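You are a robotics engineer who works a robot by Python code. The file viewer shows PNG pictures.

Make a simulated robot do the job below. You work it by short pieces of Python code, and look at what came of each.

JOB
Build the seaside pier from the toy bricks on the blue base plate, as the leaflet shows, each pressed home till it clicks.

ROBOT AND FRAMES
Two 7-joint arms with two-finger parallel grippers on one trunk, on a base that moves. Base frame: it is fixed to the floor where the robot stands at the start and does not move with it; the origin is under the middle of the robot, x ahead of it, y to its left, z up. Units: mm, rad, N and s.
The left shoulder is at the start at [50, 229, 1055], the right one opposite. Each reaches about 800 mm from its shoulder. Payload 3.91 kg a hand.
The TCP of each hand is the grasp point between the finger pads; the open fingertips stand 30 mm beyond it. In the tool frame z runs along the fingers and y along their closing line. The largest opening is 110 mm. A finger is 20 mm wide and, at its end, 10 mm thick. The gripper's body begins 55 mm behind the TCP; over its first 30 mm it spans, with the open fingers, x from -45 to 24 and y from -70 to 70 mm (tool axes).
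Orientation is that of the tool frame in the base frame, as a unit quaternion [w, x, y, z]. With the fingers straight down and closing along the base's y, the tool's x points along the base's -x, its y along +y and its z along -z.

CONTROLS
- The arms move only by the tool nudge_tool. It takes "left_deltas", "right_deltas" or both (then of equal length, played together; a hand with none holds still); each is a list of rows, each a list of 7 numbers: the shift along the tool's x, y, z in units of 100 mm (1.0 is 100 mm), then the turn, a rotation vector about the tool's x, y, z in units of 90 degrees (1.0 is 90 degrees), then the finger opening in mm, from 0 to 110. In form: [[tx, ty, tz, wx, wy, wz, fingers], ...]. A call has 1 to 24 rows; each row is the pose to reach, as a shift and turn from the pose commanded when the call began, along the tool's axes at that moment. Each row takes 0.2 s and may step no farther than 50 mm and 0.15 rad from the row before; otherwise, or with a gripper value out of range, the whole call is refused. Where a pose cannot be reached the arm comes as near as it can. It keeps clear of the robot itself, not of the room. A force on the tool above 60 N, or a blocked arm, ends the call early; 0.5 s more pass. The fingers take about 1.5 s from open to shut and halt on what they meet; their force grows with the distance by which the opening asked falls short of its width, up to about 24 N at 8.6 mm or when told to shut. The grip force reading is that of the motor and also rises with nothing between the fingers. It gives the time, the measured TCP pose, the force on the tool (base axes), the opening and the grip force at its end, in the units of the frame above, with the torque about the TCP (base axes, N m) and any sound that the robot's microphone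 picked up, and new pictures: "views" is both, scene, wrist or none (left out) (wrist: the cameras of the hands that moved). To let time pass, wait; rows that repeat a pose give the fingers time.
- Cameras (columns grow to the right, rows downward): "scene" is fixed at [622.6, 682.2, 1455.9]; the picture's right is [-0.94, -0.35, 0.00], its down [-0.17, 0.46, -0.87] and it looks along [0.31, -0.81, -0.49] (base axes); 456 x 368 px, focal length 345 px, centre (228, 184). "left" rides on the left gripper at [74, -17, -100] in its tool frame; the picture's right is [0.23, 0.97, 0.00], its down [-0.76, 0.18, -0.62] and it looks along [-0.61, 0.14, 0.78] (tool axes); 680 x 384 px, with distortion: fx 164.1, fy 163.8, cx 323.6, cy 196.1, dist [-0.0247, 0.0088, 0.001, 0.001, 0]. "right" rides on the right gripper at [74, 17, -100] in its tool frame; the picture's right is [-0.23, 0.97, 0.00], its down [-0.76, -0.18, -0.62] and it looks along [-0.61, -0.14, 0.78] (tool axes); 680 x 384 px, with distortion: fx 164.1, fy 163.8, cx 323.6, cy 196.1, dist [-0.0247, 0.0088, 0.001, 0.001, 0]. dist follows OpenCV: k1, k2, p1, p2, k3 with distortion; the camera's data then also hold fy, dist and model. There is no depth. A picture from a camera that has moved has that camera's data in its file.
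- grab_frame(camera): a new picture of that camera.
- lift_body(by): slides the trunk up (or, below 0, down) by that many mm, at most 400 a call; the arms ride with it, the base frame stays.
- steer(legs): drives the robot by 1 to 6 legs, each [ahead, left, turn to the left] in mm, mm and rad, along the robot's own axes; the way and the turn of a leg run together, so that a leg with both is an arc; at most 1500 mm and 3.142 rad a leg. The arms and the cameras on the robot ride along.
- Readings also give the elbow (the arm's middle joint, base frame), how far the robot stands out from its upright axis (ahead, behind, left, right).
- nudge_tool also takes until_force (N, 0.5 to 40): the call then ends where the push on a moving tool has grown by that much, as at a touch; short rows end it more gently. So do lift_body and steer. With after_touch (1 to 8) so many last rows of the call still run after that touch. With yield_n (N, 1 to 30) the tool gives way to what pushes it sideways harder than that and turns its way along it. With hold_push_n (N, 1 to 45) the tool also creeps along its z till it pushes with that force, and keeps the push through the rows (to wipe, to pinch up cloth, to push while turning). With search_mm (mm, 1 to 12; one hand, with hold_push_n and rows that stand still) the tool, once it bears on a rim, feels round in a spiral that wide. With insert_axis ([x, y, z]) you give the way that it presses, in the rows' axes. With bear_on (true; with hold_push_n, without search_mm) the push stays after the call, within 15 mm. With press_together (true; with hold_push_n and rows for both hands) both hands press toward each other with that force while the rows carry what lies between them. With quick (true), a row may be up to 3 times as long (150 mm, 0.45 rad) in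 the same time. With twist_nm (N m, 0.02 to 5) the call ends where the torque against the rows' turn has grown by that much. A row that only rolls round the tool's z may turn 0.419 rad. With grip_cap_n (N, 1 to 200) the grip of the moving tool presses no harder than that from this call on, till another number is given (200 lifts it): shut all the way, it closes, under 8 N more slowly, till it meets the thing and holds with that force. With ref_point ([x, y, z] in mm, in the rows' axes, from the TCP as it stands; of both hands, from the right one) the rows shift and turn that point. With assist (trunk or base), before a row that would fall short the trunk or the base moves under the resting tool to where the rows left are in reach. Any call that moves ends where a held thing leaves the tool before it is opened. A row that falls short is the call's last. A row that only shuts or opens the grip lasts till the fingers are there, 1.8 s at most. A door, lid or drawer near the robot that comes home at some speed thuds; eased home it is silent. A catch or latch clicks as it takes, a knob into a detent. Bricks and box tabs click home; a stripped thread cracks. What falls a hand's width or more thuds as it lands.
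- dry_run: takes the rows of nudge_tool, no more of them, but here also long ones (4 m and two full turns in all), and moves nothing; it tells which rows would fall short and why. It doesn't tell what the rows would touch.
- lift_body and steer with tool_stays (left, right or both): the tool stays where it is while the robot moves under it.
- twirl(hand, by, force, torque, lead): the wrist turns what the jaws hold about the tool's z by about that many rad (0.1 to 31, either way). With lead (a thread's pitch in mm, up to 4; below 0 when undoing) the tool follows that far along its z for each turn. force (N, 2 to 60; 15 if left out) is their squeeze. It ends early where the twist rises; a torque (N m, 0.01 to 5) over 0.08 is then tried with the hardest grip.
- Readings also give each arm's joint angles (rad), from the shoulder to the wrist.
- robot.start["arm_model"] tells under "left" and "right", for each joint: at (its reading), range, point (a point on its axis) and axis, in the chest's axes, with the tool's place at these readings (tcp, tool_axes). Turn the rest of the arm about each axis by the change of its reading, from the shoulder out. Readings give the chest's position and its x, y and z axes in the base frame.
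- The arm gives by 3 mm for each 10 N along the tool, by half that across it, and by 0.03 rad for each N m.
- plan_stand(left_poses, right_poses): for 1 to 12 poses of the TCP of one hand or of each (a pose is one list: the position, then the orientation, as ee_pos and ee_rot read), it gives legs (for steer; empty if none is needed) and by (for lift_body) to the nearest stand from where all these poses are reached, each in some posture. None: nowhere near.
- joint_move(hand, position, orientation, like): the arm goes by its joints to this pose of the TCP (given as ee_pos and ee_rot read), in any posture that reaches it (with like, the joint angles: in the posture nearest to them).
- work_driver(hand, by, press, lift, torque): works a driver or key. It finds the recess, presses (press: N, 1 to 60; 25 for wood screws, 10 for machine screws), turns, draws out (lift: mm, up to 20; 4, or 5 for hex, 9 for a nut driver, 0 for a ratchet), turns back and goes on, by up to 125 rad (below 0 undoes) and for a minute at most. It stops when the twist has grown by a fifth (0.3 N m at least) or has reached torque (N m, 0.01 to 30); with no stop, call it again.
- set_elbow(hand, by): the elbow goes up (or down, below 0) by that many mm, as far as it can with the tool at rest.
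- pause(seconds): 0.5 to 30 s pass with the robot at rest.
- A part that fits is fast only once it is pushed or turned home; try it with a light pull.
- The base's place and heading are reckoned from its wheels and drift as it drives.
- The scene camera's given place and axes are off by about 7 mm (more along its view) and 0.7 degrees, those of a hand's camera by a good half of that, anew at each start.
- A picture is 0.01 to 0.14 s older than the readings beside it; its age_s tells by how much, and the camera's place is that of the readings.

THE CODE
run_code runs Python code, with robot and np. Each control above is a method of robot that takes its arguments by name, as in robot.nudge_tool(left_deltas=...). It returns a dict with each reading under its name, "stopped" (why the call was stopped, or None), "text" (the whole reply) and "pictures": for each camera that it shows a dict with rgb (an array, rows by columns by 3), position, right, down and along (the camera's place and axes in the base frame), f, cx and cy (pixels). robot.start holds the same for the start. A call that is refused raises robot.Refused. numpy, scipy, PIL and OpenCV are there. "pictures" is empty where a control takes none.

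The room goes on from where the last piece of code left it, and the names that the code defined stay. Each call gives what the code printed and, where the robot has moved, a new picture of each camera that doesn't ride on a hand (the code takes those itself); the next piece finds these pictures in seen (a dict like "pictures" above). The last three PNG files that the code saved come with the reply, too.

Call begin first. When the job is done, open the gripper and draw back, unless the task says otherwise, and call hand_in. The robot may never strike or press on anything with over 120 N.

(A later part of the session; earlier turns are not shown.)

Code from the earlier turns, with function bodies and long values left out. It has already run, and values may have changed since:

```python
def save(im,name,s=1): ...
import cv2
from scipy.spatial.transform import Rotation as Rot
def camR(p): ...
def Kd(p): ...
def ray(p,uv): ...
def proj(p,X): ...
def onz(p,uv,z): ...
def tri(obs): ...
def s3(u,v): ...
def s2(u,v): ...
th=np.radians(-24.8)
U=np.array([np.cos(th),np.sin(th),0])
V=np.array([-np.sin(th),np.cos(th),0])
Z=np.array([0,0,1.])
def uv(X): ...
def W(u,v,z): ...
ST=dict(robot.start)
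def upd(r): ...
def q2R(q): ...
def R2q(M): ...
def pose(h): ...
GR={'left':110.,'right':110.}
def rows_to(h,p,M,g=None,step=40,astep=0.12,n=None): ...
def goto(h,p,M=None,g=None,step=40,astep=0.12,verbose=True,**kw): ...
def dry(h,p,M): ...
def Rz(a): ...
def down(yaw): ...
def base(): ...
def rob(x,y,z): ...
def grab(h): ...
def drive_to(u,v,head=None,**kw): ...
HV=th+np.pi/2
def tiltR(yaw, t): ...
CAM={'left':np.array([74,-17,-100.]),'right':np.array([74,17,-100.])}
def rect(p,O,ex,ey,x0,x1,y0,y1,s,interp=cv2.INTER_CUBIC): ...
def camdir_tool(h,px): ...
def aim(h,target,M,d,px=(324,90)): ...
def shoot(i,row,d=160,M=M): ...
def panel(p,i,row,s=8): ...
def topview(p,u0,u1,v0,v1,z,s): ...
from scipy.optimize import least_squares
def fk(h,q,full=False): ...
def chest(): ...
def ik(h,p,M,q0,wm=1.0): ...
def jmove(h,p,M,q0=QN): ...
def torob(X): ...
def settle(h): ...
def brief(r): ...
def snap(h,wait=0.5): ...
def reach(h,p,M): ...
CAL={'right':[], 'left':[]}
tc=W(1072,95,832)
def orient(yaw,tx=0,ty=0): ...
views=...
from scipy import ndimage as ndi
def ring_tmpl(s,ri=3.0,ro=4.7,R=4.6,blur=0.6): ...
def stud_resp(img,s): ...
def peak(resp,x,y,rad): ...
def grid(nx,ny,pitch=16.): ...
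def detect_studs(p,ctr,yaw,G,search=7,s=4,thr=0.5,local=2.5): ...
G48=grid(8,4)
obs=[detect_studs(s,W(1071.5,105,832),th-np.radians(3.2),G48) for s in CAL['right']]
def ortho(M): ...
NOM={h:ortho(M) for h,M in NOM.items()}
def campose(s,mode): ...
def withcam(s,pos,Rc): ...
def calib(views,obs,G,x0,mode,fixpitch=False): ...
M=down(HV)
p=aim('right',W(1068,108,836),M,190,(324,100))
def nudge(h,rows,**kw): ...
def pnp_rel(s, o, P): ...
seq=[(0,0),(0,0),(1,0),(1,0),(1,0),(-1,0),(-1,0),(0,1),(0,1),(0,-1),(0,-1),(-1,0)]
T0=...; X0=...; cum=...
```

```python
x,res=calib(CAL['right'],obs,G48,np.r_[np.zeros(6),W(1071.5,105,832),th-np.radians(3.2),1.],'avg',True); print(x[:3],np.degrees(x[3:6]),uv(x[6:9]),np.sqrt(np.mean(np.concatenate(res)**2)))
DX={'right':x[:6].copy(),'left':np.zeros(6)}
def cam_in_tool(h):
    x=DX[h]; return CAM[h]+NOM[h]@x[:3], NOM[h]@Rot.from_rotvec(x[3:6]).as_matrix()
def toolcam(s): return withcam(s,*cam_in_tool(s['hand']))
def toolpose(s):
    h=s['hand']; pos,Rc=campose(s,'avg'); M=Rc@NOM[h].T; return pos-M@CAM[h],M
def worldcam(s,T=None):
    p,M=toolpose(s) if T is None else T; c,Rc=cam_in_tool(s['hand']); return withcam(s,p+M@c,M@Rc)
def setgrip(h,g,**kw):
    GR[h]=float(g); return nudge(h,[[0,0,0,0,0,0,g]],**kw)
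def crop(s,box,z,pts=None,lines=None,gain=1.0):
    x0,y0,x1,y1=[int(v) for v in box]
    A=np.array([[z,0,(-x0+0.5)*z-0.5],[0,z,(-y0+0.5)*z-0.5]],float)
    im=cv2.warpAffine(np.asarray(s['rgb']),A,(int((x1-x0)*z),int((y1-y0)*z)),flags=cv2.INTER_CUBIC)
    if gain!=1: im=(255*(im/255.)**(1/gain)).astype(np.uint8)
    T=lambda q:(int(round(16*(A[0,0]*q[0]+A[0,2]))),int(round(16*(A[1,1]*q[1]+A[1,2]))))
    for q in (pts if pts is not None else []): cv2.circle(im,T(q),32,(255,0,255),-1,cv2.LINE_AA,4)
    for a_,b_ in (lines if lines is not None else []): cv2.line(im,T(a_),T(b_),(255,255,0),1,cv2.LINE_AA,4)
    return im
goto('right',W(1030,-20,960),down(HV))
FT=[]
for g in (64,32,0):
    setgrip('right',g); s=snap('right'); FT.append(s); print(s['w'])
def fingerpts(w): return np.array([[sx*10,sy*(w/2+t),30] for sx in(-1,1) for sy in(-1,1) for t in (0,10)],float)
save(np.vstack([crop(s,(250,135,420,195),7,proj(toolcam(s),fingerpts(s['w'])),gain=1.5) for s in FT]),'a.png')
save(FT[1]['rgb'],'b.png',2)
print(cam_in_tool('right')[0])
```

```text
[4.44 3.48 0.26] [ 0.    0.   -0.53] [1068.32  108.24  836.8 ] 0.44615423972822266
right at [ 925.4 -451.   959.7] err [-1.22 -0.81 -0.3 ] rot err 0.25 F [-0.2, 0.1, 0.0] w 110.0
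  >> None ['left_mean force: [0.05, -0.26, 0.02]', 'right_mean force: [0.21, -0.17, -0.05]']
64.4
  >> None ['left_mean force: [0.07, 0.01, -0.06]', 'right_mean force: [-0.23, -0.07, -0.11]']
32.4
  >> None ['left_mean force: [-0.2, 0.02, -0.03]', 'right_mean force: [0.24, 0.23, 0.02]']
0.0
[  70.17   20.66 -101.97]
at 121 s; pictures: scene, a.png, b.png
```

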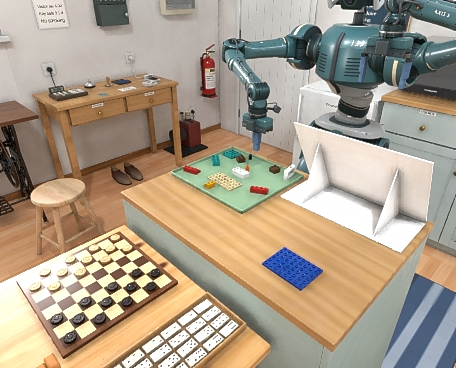

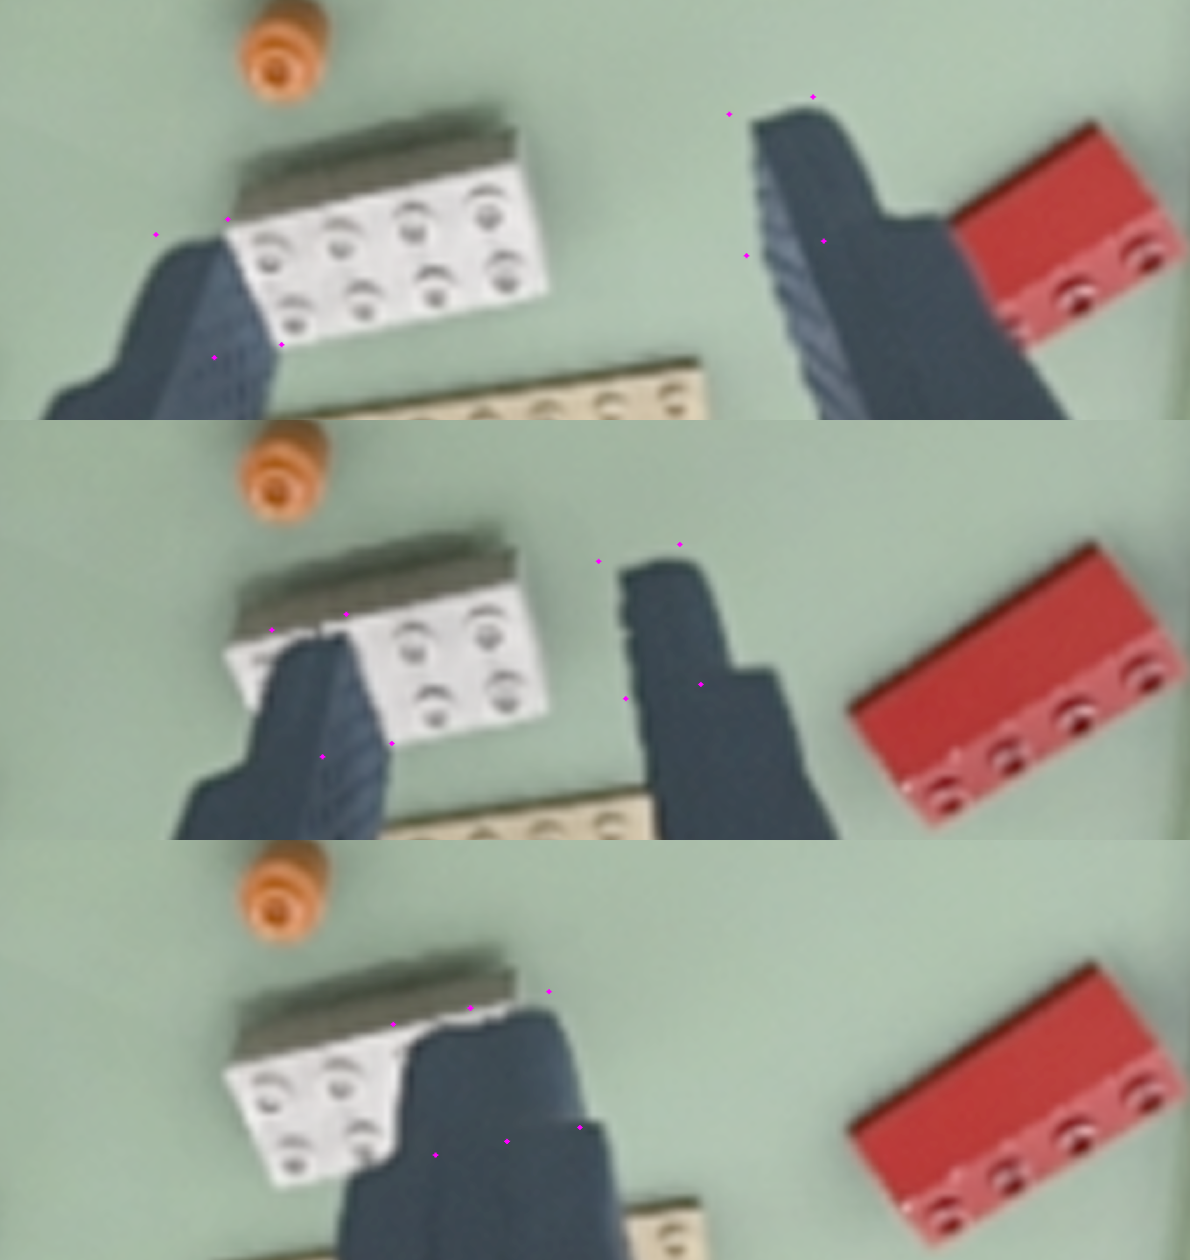

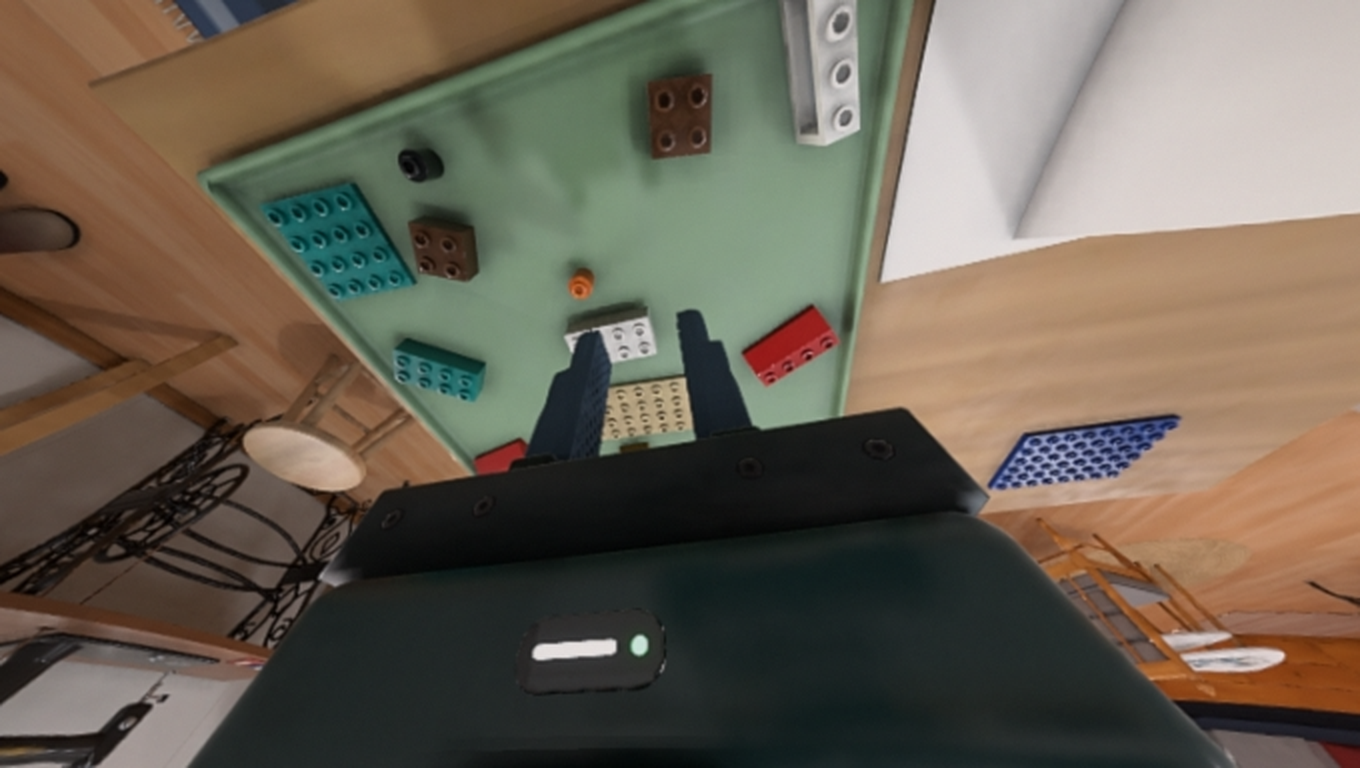

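```python
from scipy.spatial import ConvexHull
BH=19.2; PH=6.4; SH=4.4; RO=4.7; RI=3.1; GAP=0.1; LIP=3.4
def circ(c,r,n=12):
    a=np.arange(n)*2*np.pi/n
    return np.array(c)+r*np.c_[np.cos(a),np.sin(a),0*a], np.c_[-np.sin(a),np.cos(a),0*a]
def seg(a,b,step=2.5):
    a=np.array(a,float);b=np.array(b,float);L=np.linalg.norm(b-a);n=max(2,int(L/step)); t=(np.arange(n)+0.5)/n
    return a+t[:,None]*(b-a),np.tile((b-a)/L,(n,1))
def prism(profile,hy):  # profile in (x,z), extruded along y
    Vv=[[x,sy*hy,z] for sy in(-1,1) for x,z in profile]; n=len(profile); E=[]
    for i in range(n): E+=[(i,(i+1)%n),(n+i,n+(i+1)%n),(i,n+i)]
    return np.array(Vv,float),E
def make(kind,nx=2,ny=2,h=None):
    hx,hy=nx*8-GAP,ny*8-GAP; h=BH if h is None else h; m=dict(kind=kind,nx=nx,ny=ny,h=h,cyl=[],hulls=[]); P=[];T=[];Wt=[]
    studs=grid(nx,ny)
    if kind=='round':
        m['cyl'].append((0,0,7.9,0,h))
        for z in(0,h): p,t=circ([0,0,z],7.9,20);P.append(p);T.append(t);Wt.append(np.ones(len(p)))
    else:
        prof=[(-hx,0),(hx,0),(hx,h),(-hx,h)] if kind=='box' else [(-hx,0),(hx,0),(hx,LIP),(0,h),(-hx,h)]
        if kind=='slope': studs=studs[studs[:,0]<0]
        Vv,E=prism(prof,hy); m['hulls'].append(np.unique(ConvexHull(Vv).equations.round(6),axis=0))
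        for i,j in E: p,t=seg(Vv[i],Vv[j]);P.append(p);T.append(t);Wt.append(np.ones(len(p)))
    for s_ in studs:
        m['cyl'].append((s_[0],s_[1],RO,h,h+SH))
        p,t=circ([s_[0],s_[1],h+SH],RI,8);P.append(p);T.append(t);Wt.append(np.full(8,0.7))
        p,t=circ([s_[0],s_[1],h+SH],RO,10);P.append(p);T.append(t);Wt.append(np.full(10,0.4))
    m['P']=np.vstack(P);m['T']=np.vstack(T);m['W']=np.concatenate(Wt);m['studs']=studs+[0,0,h+SH]
    return m
def boxsolid(x0,x1,y0,y1,z0,z1):
    Vv=np.array([[x,y,z] for x in(x0,x1) for y in(y0,y1) for z in(z0,z1)],float)
    return np.unique(ConvexHull(Vv).equations.round(6),axis=0)
def gripper_model(w):
    hs=[boxsolid(-47,26,-72,72,-200,-53)]
    for sg in(-1,1):
        a_=sorted([sg*(w/2-0.3),sg*(w/2+12.5)]); b_=sorted([sg*(w/2-0.3),sg*(w/2+19)])
        hs+=[boxsolid(-11.5,11.5,a_[0],a_[1],-60,31),boxsolid(-12.5,12.5,b_[0],b_[1],-60,12)]
    return dict(hulls=hs,cyl=[])
def occluded(X,C,m,T,eps=0.35):
    p,M=T; Xl=(X-p)@M; Cl=(C-p)@M; D=Cl-Xl; L=np.linalg.norm(D,axis=1); D=D/L[:,None]; occ=np.zeros(len(X),bool)
    for H in m['hulls']:
        a_=Xl@H[:,:3].T+H[:,3]+0.05; b_=D@H[:,:3].T; b_=np.where(np.abs(b_)<1e-9,1e-9,b_); t=-a_/b_
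        t0=np.maximum(np.where(b_<0,t,-1e9).max(1),0); t1=np.minimum(np.where(b_>0,t,1e9).min(1),L); occ|=(t1-t0>eps)
    if m['cyl']:
        cy=np.array(m['cyl']); ox=Xl[:,0:1]-cy[:,0]; oy=Xl[:,1:2]-cy[:,1]; A=(D[:,0]**2+D[:,1]**2+1e-12)[:,None]; B=ox*D[:,0:1]+oy*D[:,1:2]; Cc=ox**2+oy**2-(cy[:,2]-0.05)**2
        disc=B*B-A*Cc; sq=np.sqrt(np.maximum(disc,0)); dz=np.where(np.abs(D[:,2:3])<1e-9,1e-9,D[:,2:3]); ta=(cy[:,3]+0.05-Xl[:,2:3])/dz; tb=(cy[:,4]-0.05-Xl[:,2:3])/dz
        t0=np.maximum(np.maximum((-B-sq)/A,np.minimum(ta,tb)),0); t1=np.minimum((-B+sq)/A,np.maximum(ta,tb)); occ|=((disc>0)&(t1-t0>eps)).any(1)
    return occ
def fproj(c,X):
    Xc=(X-c['position'])@camR(c); K,d=Kd(c); zc=np.maximum(Xc[...,2],1e-3); x=Xc[...,0]/zc; y=Xc[...,1]/zc; r2=x*x+y*y; k=1+d[0]*r2+d[1]*r2*r2
    return np.stack([K[0,0]*(x*k+2*d[2]*x*y+d[3]*(r2+2*x*x))+K[0,2],K[1,1]*(y*k+d[2]*(r2+2*y*y)+2*d[3]*x*y)+K[1,2]],-1)
def comp(A,B): return (A[0]+A[1]@B[0],A[1]@B[1])
def inv(A): return (-A[1].T@A[0],A[1].T)
I4=(np.zeros(3),np.eye(3))
def samples(parts,T,c,occ=()):
    """parts: list of (model, local pose); returns visible points/tangents in the assembly frame"""
    P=[];Tn=[];Wt=[]; Cl=T[1].T@(c['position']-T[0])
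    for m,t in parts:
        P.append(m['P']@t[1].T+t[0]);Tn.append(m['T']@t[1].T);Wt.append(m['W'])
        if m['kind']=='round':
            d=t[1].T@(Cl-t[0]); n_=np.array([-d[1],d[0],0]); n_/=np.linalg.norm(n_)+1e-9
            for sg in(-1,1):
                p,tt=seg(sg*7.9*n_,sg*7.9*n_+[0,0,m['h']],1.5);P.append(p@t[1].T+t[0]);Tn.append(tt@t[1].T);Wt.append(np.ones(len(p)))
    P=np.vstack(P);Tn=np.vstack(Tn);Wt=np.concatenate(Wt); X=P@T[1].T+T[0]; q=fproj(c,X)
    ok=(q[:,0]>3)&(q[:,0]<c['rgb'].shape[1]-4)&(q[:,1]>3)&(q[:,1]<c['rgb'].shape[0]-4)&((X-c['position'])@c['along']>20)
    for m,t in [(m,comp(T,t)) for m,t in parts]+list(occ):
        i=np.where(ok)[0]
        if len(i): ok[i[occluded(X[i],c['position'],m,t)]]=False
    return P[ok],Tn[ok],Wt[ok]
def grads(c,sig):
    cache=c.setdefault('_g',{})
    if sig not in cache:
        g=np.sqrt(np.asarray(c['rgb']).astype(np.float32)+4)
        cache[sig]=np.concatenate([np.stack([ndi.gaussian_filter(g[...,k],sig,order=o) for k in range(3)],-1) for o in((0,1),(1,0))],-1)
    return cache[sig]
def gnorm(c,sig,q,n):
    G=grads(c,sig); sh=q.shape[:-1]; qq=q.reshape(-1,2); v=np.stack([ndi.map_coordinates(G[...,k],[qq[:,1],qq[:,0]],order=1,mode='nearest') for k in range(6)],-1).reshape(*sh,6)
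    return np.linalg.norm(v[...,:3]*n[...,0:1]+v[...,3:]*n[...,1:2],axis=-1)
def normals(c,X,Tn):
    q=fproj(c,X); t=fproj(c,X+0.2*Tn)-q; t/=np.linalg.norm(t,axis=-1,keepdims=True)+1e-9
    return q,np.stack([-t[...,1],t[...,0]],-1)
def apply(T,x):  # x: dx,dy,dz,rx,ry,rz in the object's own axes
    return (T[0]+T[1]@x[:3],T[1]@Rot.from_rotvec(x[3:]).as_matrix())
from scipy.optimize import minimize
def score(views,S,T,sig):
    tot=0;wt=0
    for (c,_),(P,Tn,Wt) in zip(views,S):
        if len(P)==0: continue
        q,n=normals(c,P@T[1].T+T[0],Tn@T[1].T); g=gnorm(c,sig,q,n); tot+=(Wt*np.sqrt(g+0.02)).sum(); wt+=Wt.sum()
    return tot/max(wt,1e-9)
def fit(parts,T,views,dof=(0,1,5),rng_=0,arng=0,sigs=(1.2,0.7),step=1.5):
    """views: list of (camera, occluders)"""
    size=max(np.linalg.norm((m['P']@t[1].T+t[0])[:,:2],axis=1).max() for m,t in parts); sc=np.array([1,1,1,1/size,1/size,1/size])
    if rng_:
        S=[samples(parts,T,c,o) for c,o in views]; best=(-1,None); g=np.arange(-rng_,rng_+0.01,step)
        S=[tuple(v[::max(1,len(s_[0])//500)] for v in s_) for s_ in S]
        D=np.array([[dx,dy,0] for dx in (g if 0 in dof else [0]) for dy in (g if 1 in dof else [0])])
        for a_ in (np.linspace(-arng,arng,2*int(np.ceil(arng*size/step))+1) if arng else [0]):
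            T2=apply(T,np.array([0,0,0,0,0,a_])); tot=np.zeros(len(D))
            for (c,_),(P,Tn,Wt) in zip(views,S):
                if len(P)==0: continue
                X=P@T2[1].T+T2[0]; _,n=normals(c,X,Tn@T2[1].T); q=fproj(c,X[None]+(D@T[1].T)[:,None]); tot+=(Wt*np.sqrt(gnorm(c,sigs[0],q,n[None])+0.02)).sum(1)
            k=np.argmax(tot)
            if tot[k]>best[0]: best=(tot[k],(T2[0]+T[1]@D[k],T2[1]))
        T=best[1]
    for sig in sigs:
        S=[samples(parts,T,c,o) for c,o in views]
        def f(y):
            x=np.zeros(6); x[list(dof)]=y; return -score(views,S,apply(T,x*sc),sig)
        n=len(dof); r=minimize(f,np.zeros(n),method='Nelder-Mead',options=dict(initial_simplex=np.vstack([np.zeros(n),np.eye(n)*0.7]),xatol=0.02,fatol=1e-5,maxfev=150*n))
        x=np.zeros(6); x[list(dof)]=r.x; T=apply(T,x*sc)
    return T,-r.fun
def overlay(c,items,z=None,pad=12,gain=1.3,maxw=680,plain=True):
    """items: list of (parts,T,occ)"""
    Q=[fproj(c,samples(p,T,c,o)[0]@T[1].T+T[0]) for p,T,o in items]; A=np.vstack(Q)
    box=(A[:,0].min()-pad,A[:,1].min()-pad,A[:,0].max()+pad,A[:,1].max()+pad); box=[int(v) for v in box]
    if z is None: z=min(maxw/(box[2]-box[0]),maxw/(box[3]-box[1]),10)
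    im=crop(c,box,z,gain=gain); im0=im.copy()
    for q,col in zip(Q,[(255,0,255),(255,255,0),(0,255,255)]):
        for x,y in q: cv2.circle(im,(int(16*((x-box[0]+.5)*z-.5)),int(16*((y-box[1]+.5)*z-.5))),18,col,-1,cv2.LINE_AA,4)
    return np.hstack([im0,im]) if plain else im
def vstack(ims):
    w=max(i.shape[1] for i in ims); return np.vstack([np.pad(i,((0,4),(0,w-i.shape[1]),(0,0))) for i in ims])
def yawof(M): return np.arctan2(M[1,0],M[0,0])
def show(T): return 'uvz %s yaw %.2f'%(uv(T[0]),np.degrees((yawof(T[1])-th+np.pi)%(2*np.pi)-np.pi))
def wview(s):
    T=toolpose(s); return (worldcam(s,T),[(gripper_model(s['w']),T)])
import time; t0=time.time()
tan=make('box',8,4,PH)
vs=[wview(s) for s in CAL['right']]
Tt,sc_=fit([(tan,I4)],(W(1068.3,108.2,836.8-PH-SH),Rz(th-np.radians(3.05))),vs,dof=(0,1,2,5)); print(show(Tt),sc_,time.time()-t0)
ims=[]
for i in (2,10):
    T1,sc_=fit([(tan,I4)],Tt,[vs[i]],dof=(0,1,2,5)); print(show(T1),sc_); ims.append(overlay(vs[i][0],[([(tan,I4)],T1,vs[i][1])]))
save(vstack(ims),'a.png')
```

```text
uvz [1068.5   108.29  825.38] yaw -2.88 1.1838797118903612 4.7204954624176025
uvz [1068.82  108.15  825.49] yaw -2.97 1.3404624809592922
uvz [1067.76  107.11  827.02] yaw -3.06 1.2629104451315145
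at 121 s; pictures: a.png
```

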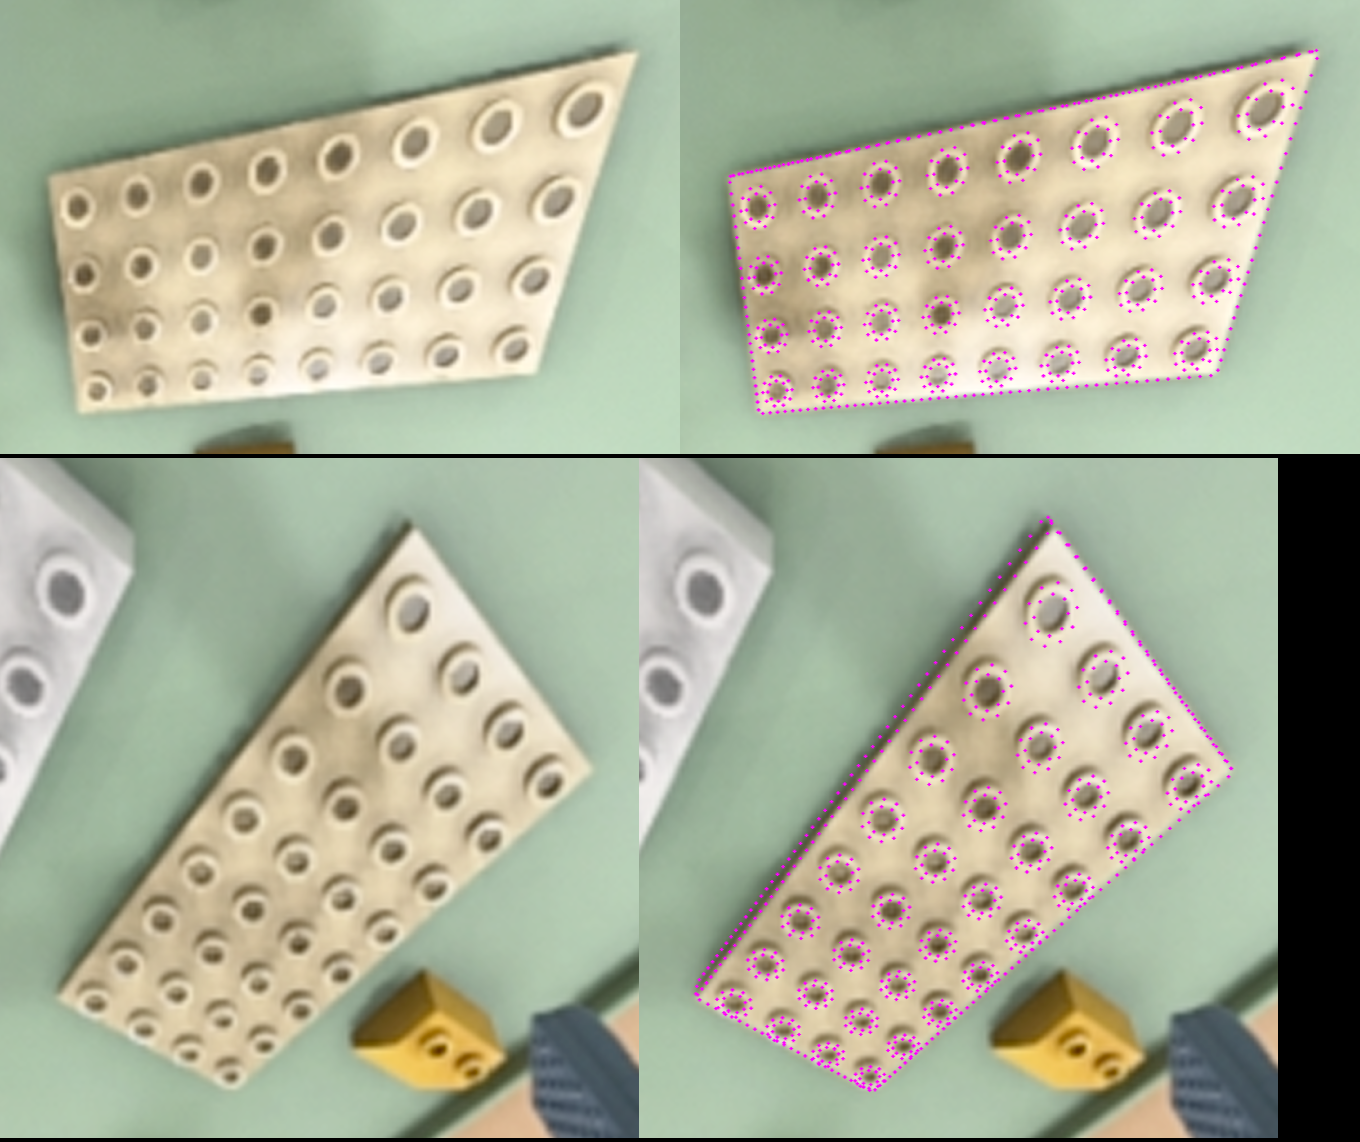

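```python
ZT=825.7
MOD=dict(brownA=make('box',2,2),brownB=make('box',2,2),tan=tan,teal=make('box',4,2),yellow=make('slope',2,2),window=make('box',4,1,2*BH),white=make('box',4,2),tplate=make('box',4,4,PH),redA=make('slope',2,4),redB=make('slope',2,4),black=make('round',1,1),orange=make('round',1,1))
setgrip('right',110)
goto('right',W(1080,20,1010),down(HV)); s=snap('right'); v=wview(s); SV=s
im=topview(v[0],860,1300,-170,220,ZT+BH,3).copy()
for u_ in range(900,1300,50): cv2.putText(im,str(u_),((u_-860)*3,15),0,0.5,(0,0,0),1); cv2.line(im,((u_-860)*3,0),((u_-860)*3,1170),(90,90,90),1)
for v_ in range(-150,220,50): cv2.putText(im,str(v_),(0,(220-v_)*3),0,0.5,(0,0,0),1); cv2.line(im,(0,(220-v_)*3),(1320,(220-v_)*3),(90,90,90),1)
save(im,'a.png')
```

```text
>> None ['left_mean force: [-0.14, -0.13, 0.03]', 'right_mean force: [0.0, 0.02, -0.05]']
right at [ 990.1 -436.7 1008.4] err [ 1.31 -1.85 -1.6 ] rot err 0.11 F [-0.2, -0.4, 0.1] w 110.0
at 124 s; pictures: scene, a.png
```

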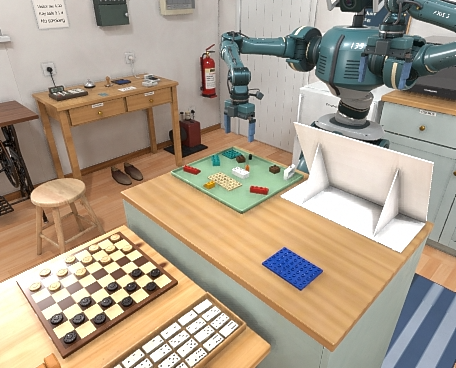

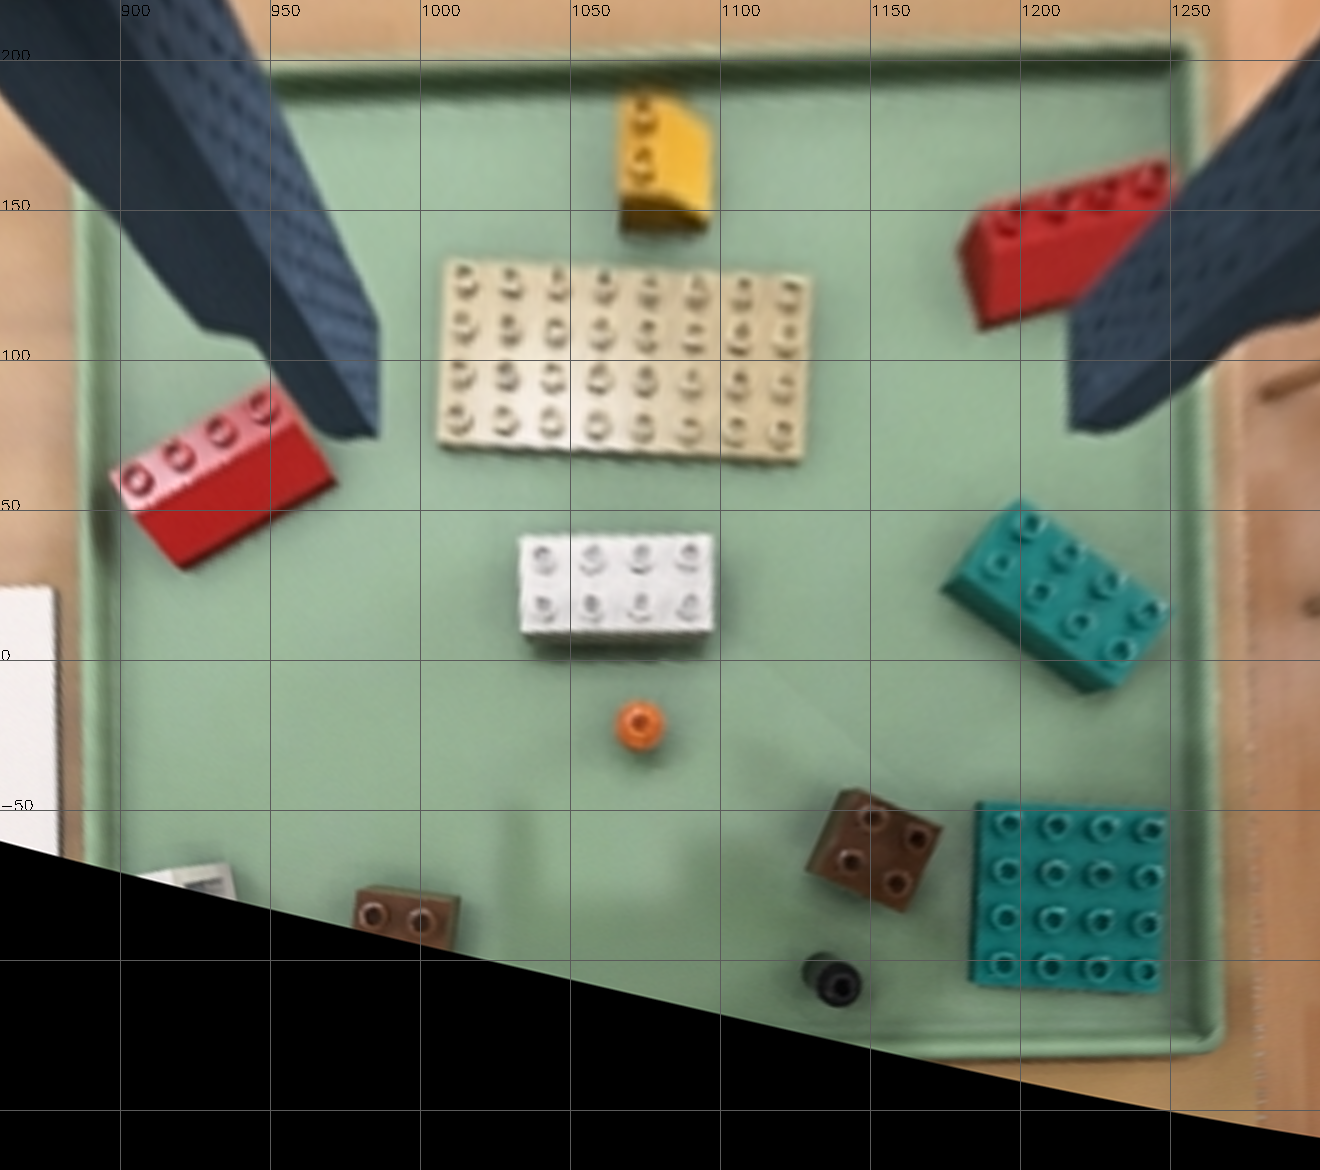

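```python
INIT=dict(brownA=(993,-92,-6),brownB=(1153,-63,-23),tan=(1068,108,-3),teal=(1217,23,-36),yellow=(1081,170,-2),window=(918,-108,100),white=(1065,25,0),tplate=(1222,-79,-2),redA=(933,61,-59),redB=(1220,146,-73),black=(1139,-108,0),orange=(1073,-22,0))
allv=[wview(s) for s in [SV,FT[0],FT[2]]+CAL['right']]
TR={}; tiles=[]
for n,(u_,v_,y_) in INIT.items():
    parts=[(MOD[n],I4)]; T=(W(u_,v_,ZT),Rz(th+np.radians(y_)))
    cnt=[len(samples(parts,T,c,o)[0]) for c,o in allv]; idx=[i for i in range(len(allv)) if cnt[i]>0.75*max(cnt)][:6]; vv=[allv[i] for i in idx]
    rd=MOD[n]['kind']=='round'
    T,sc_=fit(parts,T,vv,dof=(0,1) if rd else (0,1,5),rng_=7.5,arng=0 if rd else 0.15)
    T2,_=fit(parts,T,vv,dof=(0,1,2) if rd else (0,1,2,5),sigs=(0.7,))
    TR[n]=T; print(n,show(T),round(sc_,2),idx,'free z',round(T2[0][2],1))
    k=idx[min(1,len(idx)-1)]; im=overlay(allv[k][0],[(parts,T,allv[k][1])],maxw=330,plain=False,pad=6); tiles.append(np.pad(im,((0,335-im.shape[0]),(0,335-im.shape[1]),(0,0))))
save(np.vstack([np.hstack(tiles[i:i+4]) for i in (0,4,8)]),'a.png')
```

```text
brownA uvz [993.08 -92.79 825.7 ] yaw -7.13 0.99 [1, 2, 7, 8] free z 824.2
brownB uvz [1153.74  -64.18  825.7 ] yaw -24.44 1.01 [0, 1, 2, 11, 12, 13] free z 828.4
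tan uvz [1068.7  108.3  825.7] yaw -2.88 1.16 [0, 3, 4, 5, 6, 7] free z 825.9
teal uvz [1215.95   22.72  825.7 ] yaw -36.81 1.12 [0, 1, 2, 3, 4, 5] free z 826.5
yellow uvz [1082.69  173.03  825.7 ] yaw 0.33 1.24 [0, 3, 4, 6, 7, 8] free z 825.4
window uvz [926.75 -99.81 825.7 ] yaw 100.81 1.13 [7, 8] free z 823.7
white uvz [1065.75   25.9   825.7 ] yaw 0.32 1.24 [0, 1, 7, 8, 11, 12] free z 826.3
tplate uvz [1224.4   -80.53  825.7 ] yaw -2.69 1.07 [0, 1, 2, 10, 12, 13] free z 826.8
redA uvz [931.64  64.61 825.7 ] yaw -60.39 1.32 [0, 2, 6, 8, 9] free z 824.3
redB uvz [1222.33  144.35  825.7 ] yaw -74.77 1.24 [0, 3, 4, 5, 6, 9] free z 823.8
black uvz [1139.94 -107.77  825.7 ] yaw 0.00 1.24 [0, 1, 2, 11, 12] free z 828.3
orange uvz [1073.65  -21.7   825.7 ] yaw 0.00 1.11 [1, 2, 11, 12, 13] free z 827.3
at 124 s; pictures: a.png
```

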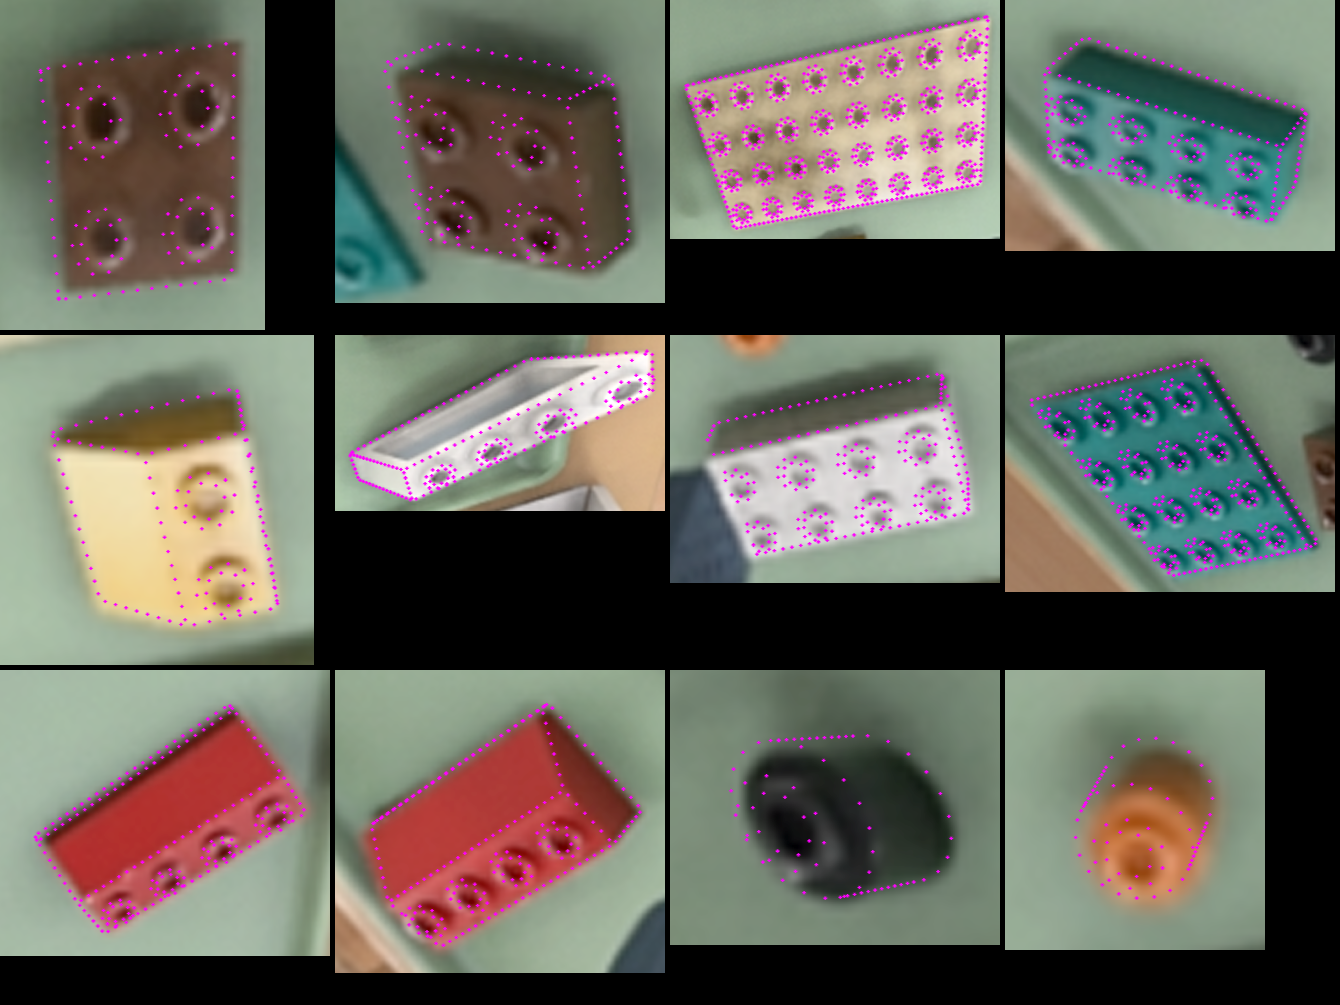

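```python
SKIP=('stops so far','time_s','left_ee_pos','left_ee_rot','left_contact_force','left_torque','left_grip_width','left_grasp_force','left_joint angles','left_elbow','right_ee_pos','right_ee_rot','right_contact_force','right_torque','right_grip_width','right_grasp_force','right_joint angles','right_elbow','trunk travel left (down, up)','robot x, y, heading','stands out','chest position','chest axes','left_mean force','right_mean force')
def brief(r):
    out=[l for l in r['text'].split('\n') if not any(l.startswith(k+':') for k in SKIP) and 'joints allow a turn' not in l]
    if r.get('stopped') or out: print('  >>',out if out else r.get('stopped'))
class Halt(Exception): pass
def go(h,p,M=None,g=None,step=35,astep=0.11,T0=None,tol=8,**kw):
    """settled move to an absolute pose"""
    if M is None: M=pose(h)[1]
    if g is not None: GR[h]=float(g)
    for it in range(4):
        p0,M0=pose(h) if (T0 is None or it) else T0
        d=M0.T@(np.array(p,float)-p0); w=Rot.from_matrix(M0.T@M).as_rotvec()
        n=int(max(1,np.ceil(np.linalg.norm(d)/step),np.ceil(np.linalg.norm(w)/astep)))
        rows=[[*(d*i/n/100),*(w*i/n/(np.pi/2)),GR[h]] for i in range(1,n+1)][:21]
        r=nudge(h,rows+[rows[-1]]*2,**kw)
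        if n<=21 or r['stopped']: break
    e=np.linalg.norm(pose(h)[0]-p)
    if r['stopped'] or e>tol: raise Halt('%s short by %.1f: %s'%(h,e,r['stopped']))
    return r
def rel(h,d,dyaw=0,step=20,hold=2,**kw):
    """shift in base axes from the commanded pose"""
    M0=pose(h)[1]; dl=M0.T@np.array(d,float); w=M0.T@np.array([0,0,dyaw]); n=int(max(1,np.ceil(np.linalg.norm(dl)/step),np.ceil(abs(dyaw)/0.1)))
    rows=[[*(dl*i/n/100),*(w*i/n/(np.pi/2)),GR[h]] for i in range(1,n+1)]
    return nudge(h,rows+[rows[-1]]*hold,**kw)
def tyaw(M): return np.arctan2(-M[1,0],-M[0,0])
def tiltof(M): return np.degrees(np.array([M[:,2]@U,M[:,2]@V]))
def F(h): return np.array(ST[h+'_contact_force'])
def look_tray(h,n,rng_=0,arng=0,T=None,z=None):
    s=snap(h,0); v=wview(s); parts=[(MOD[n],I4)]; rd=MOD[n]['kind']=='round'
    T,sc_=fit(parts,TR[n] if T is None else T,[v],dof=(0,1) if rd else (0,1,5),rng_=rng_,arng=0 if rd else arng); TR[n]=T
    print(' see',n,show(T),round(sc_,2)); return s,T,overlay(v[0],[(parts,T,v[1])],maxw=420,pad=25)
n='brownA'; T=TR[n]; gy=yawof(T[1])+np.pi/2; print(np.degrees(gy-HV))
go('right',T[0]+Z*(30+70),down(gy),g=56)
s,T,im=look_tray('right',n,4.5,0.08); save(im,'a.png'); save(s['rgb'],'b.png',2)
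print(uv(toolpose(s)[0]),tiltof(toolpose(s)[1]),ST['right_joint angles'])
```

```text
-7.133401825472856
 see brownA uvz [992.4  -91.84 825.7 ] yaw -7.61 1.06
[991.09 -90.07 927.28] [ 0.   -0.43] [1.553, 0.415, -1.932, 1.854, 1.456, -1.223, 1.58]
at 126 s; pictures: scene, a.png, b.png
```

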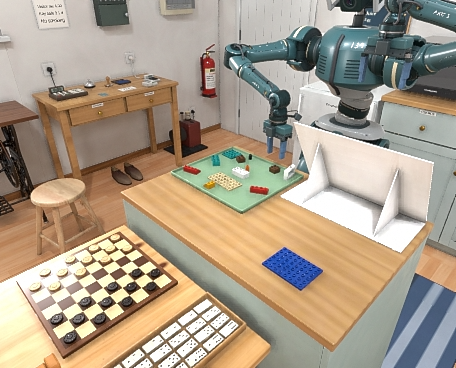

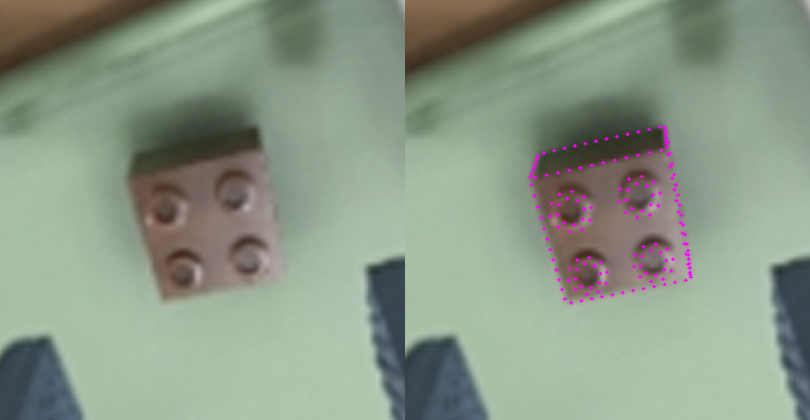

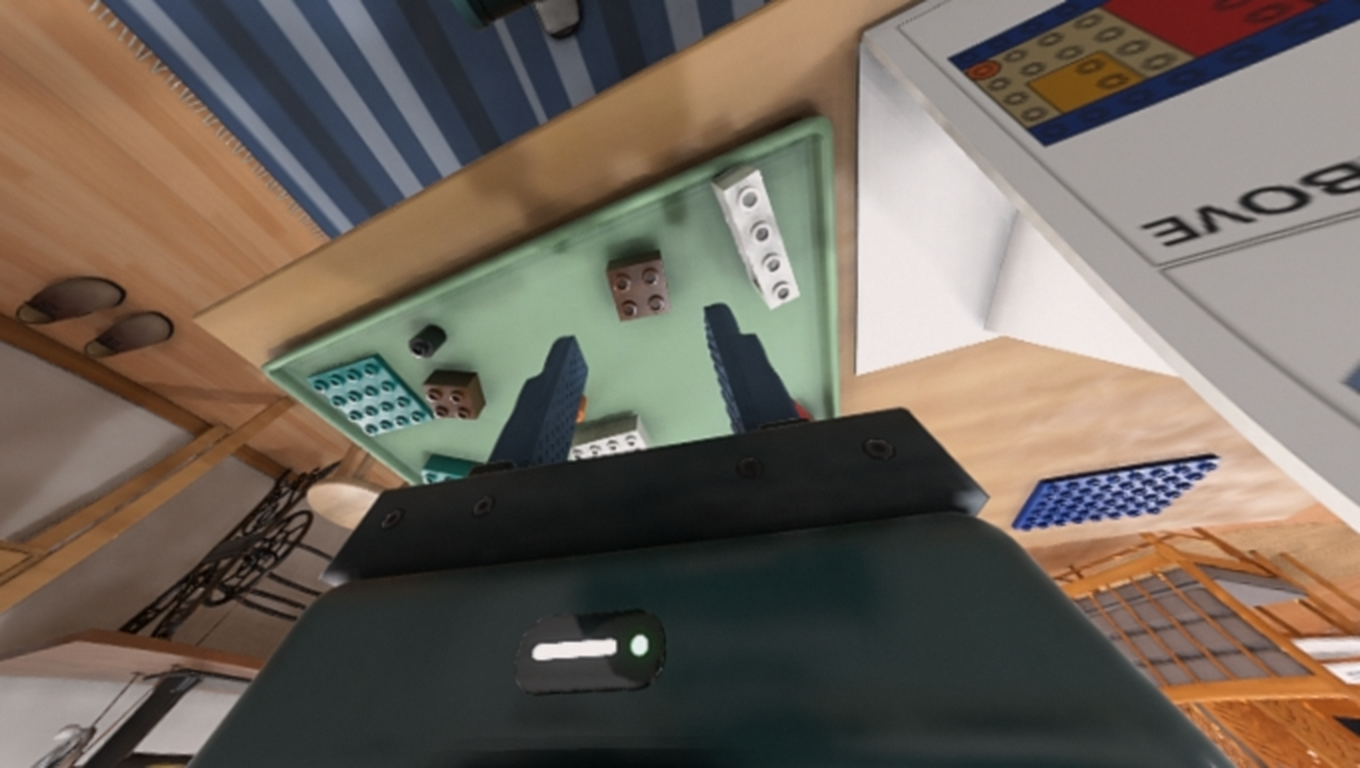

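```python
gy=yawof(T[1])+np.pi/2
go('right',T[0]+Z*(30+12),down(gy),T0=toolpose(s))
s,T,im=look_tray('right',n,3,0.04); Tp=toolpose(s); print(Tp[1].T@(T[0]-Tp[0]),tiltof(Tp[1]))
go('right',T[0]+Z*(30+6),down(yawof(T[1])+np.pi/2),T0=Tp)
r=rel('right',-Z*12,step=1.5,hold=0,until_force=3); print(pose('right')[0],F('right'))
s,T,im2=look_tray('right',n,0,0); Tp=toolpose(s); print(Tp[0],Tp[1].T@(T[0]-Tp[0]),tiltof(Tp[1]),F('right'))
save(vstack([im,im2]),'a.png')
```

```text
see brownA uvz [991.64 -91.72 825.7 ] yaw -7.94 1.21
[-1.23  1.98 42.5 ] [-0.17 -0.02]
  >> ["stopped in row 7 (right hand): the force on the tool changed by as much as was asked; the commanded pose now lies on the row's line, as far along as the tool got"]
[ 861.2 -499.4  855.1] [ 0.5 -1.3  0.6]
 see brownA uvz [991.11 -91.21 825.7 ] yaw -7.26 1.16
[ 861.29 -497.89  855.73] [ 0.61 -0.43 30.02] [0.1  0.28] [ 0.5 -1.3  0.6]
at 129 s; pictures: scene, a.png
```

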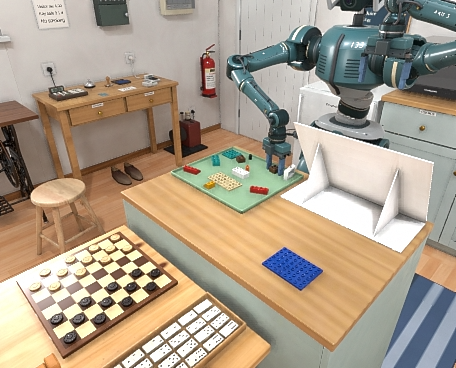

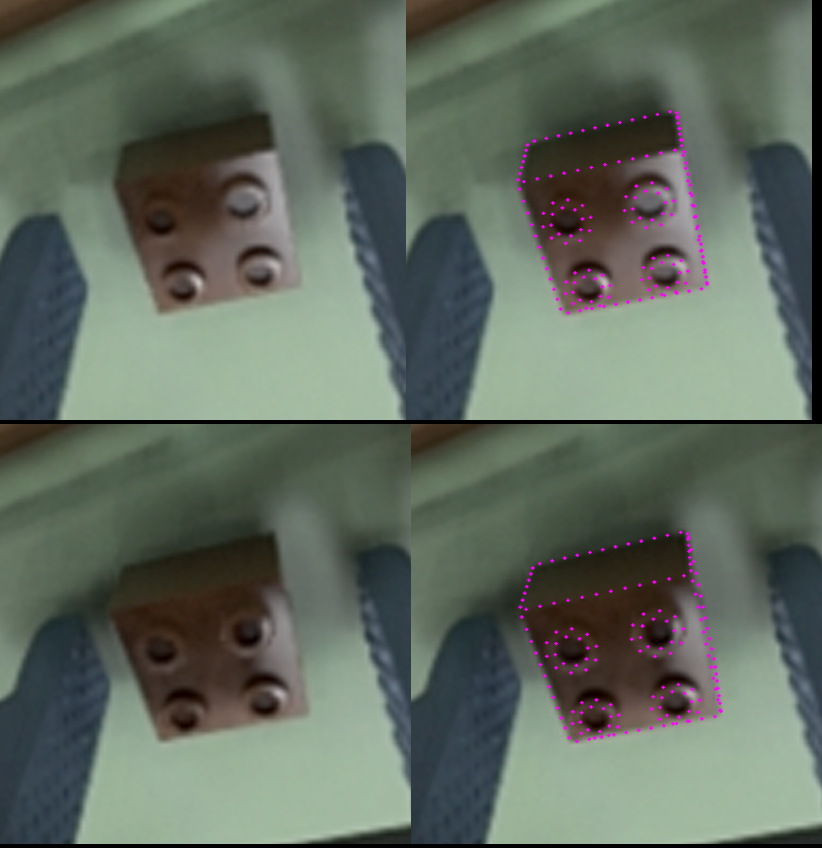

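```python
HELD={}
FLIP=np.diag([1.,-1,-1])
def inhand(h,dof=(0,1,5),rng_=3,s=None):
    n,Th=HELD[h]; s=snap(h,0) if s is None else s; c=toolcam(s); occ=[(gripper_model(s['w']),I4)]; parts=[(MOD[n],I4)]
    if MOD[n]['kind']=='round': dof=tuple(d for d in dof if d!=5)
    T,sc_=fit(parts,Th,[(c,occ)],dof=dof,rng_=rng_,arng=0,step=1.0)
    print(' in hand',n,T[0],'rot',np.degrees(Rot.from_matrix(T[1]@FLIP).as_euler('ZYX')),round(sc_,2),'w',s['w'])
    return T,overlay(c,[(parts,T,occ)],maxw=420,pad=20)
rel('right',Z*8)
setgrip('right',0); print(ST['right_grip_width'],ST['right_grasp_force'],F('right'))
s=snap('right'); Tp=toolpose(s); Th=comp(inv(Tp),TR[n]); print(Th[0],Tp[0])
Th=(np.array([Th[0][0],0,38.0]),FLIP@Rz(-np.pi/2)); print(Th[1],comp(inv(Tp),TR[n])[1])
HELD['right']=(n,Th)
T1,im=inhand('right',s=s)
rel('right',Z*60)
T2,im2=inhand('right'); T3,_=inhand('right',dof=(0,1,2,5))
save(vstack([im,im2]),'a.png')
```

```text
30.3 24.1 [-0.1 -0.2 -0.1]
[ 0.56 -0.73 38.32] [ 860.86 -497.81  864.02]
[[ 0.  1.  0.]
 [ 1. -0.  0.]
 [ 0.  0. -1.]] [[-0.01 -1.   -0.01]
 [-1.    0.01 -0.  ]
 [ 0.    0.01 -1.  ]]
 in hand brownA [ 1.48  1.4  38.  ] rot [88.37  0.    0.  ] 1.08 w 30.3
 in hand brownA [ 1.11  1.2  38.  ] rot [89.47  0.    0.  ] 1.44 w 30.3
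 in hand brownA [-0.24  0.67 40.75] rot [89.99  0.    0.  ] 1.51 w 30.3
at 133 s; pictures: scene, a.png
```

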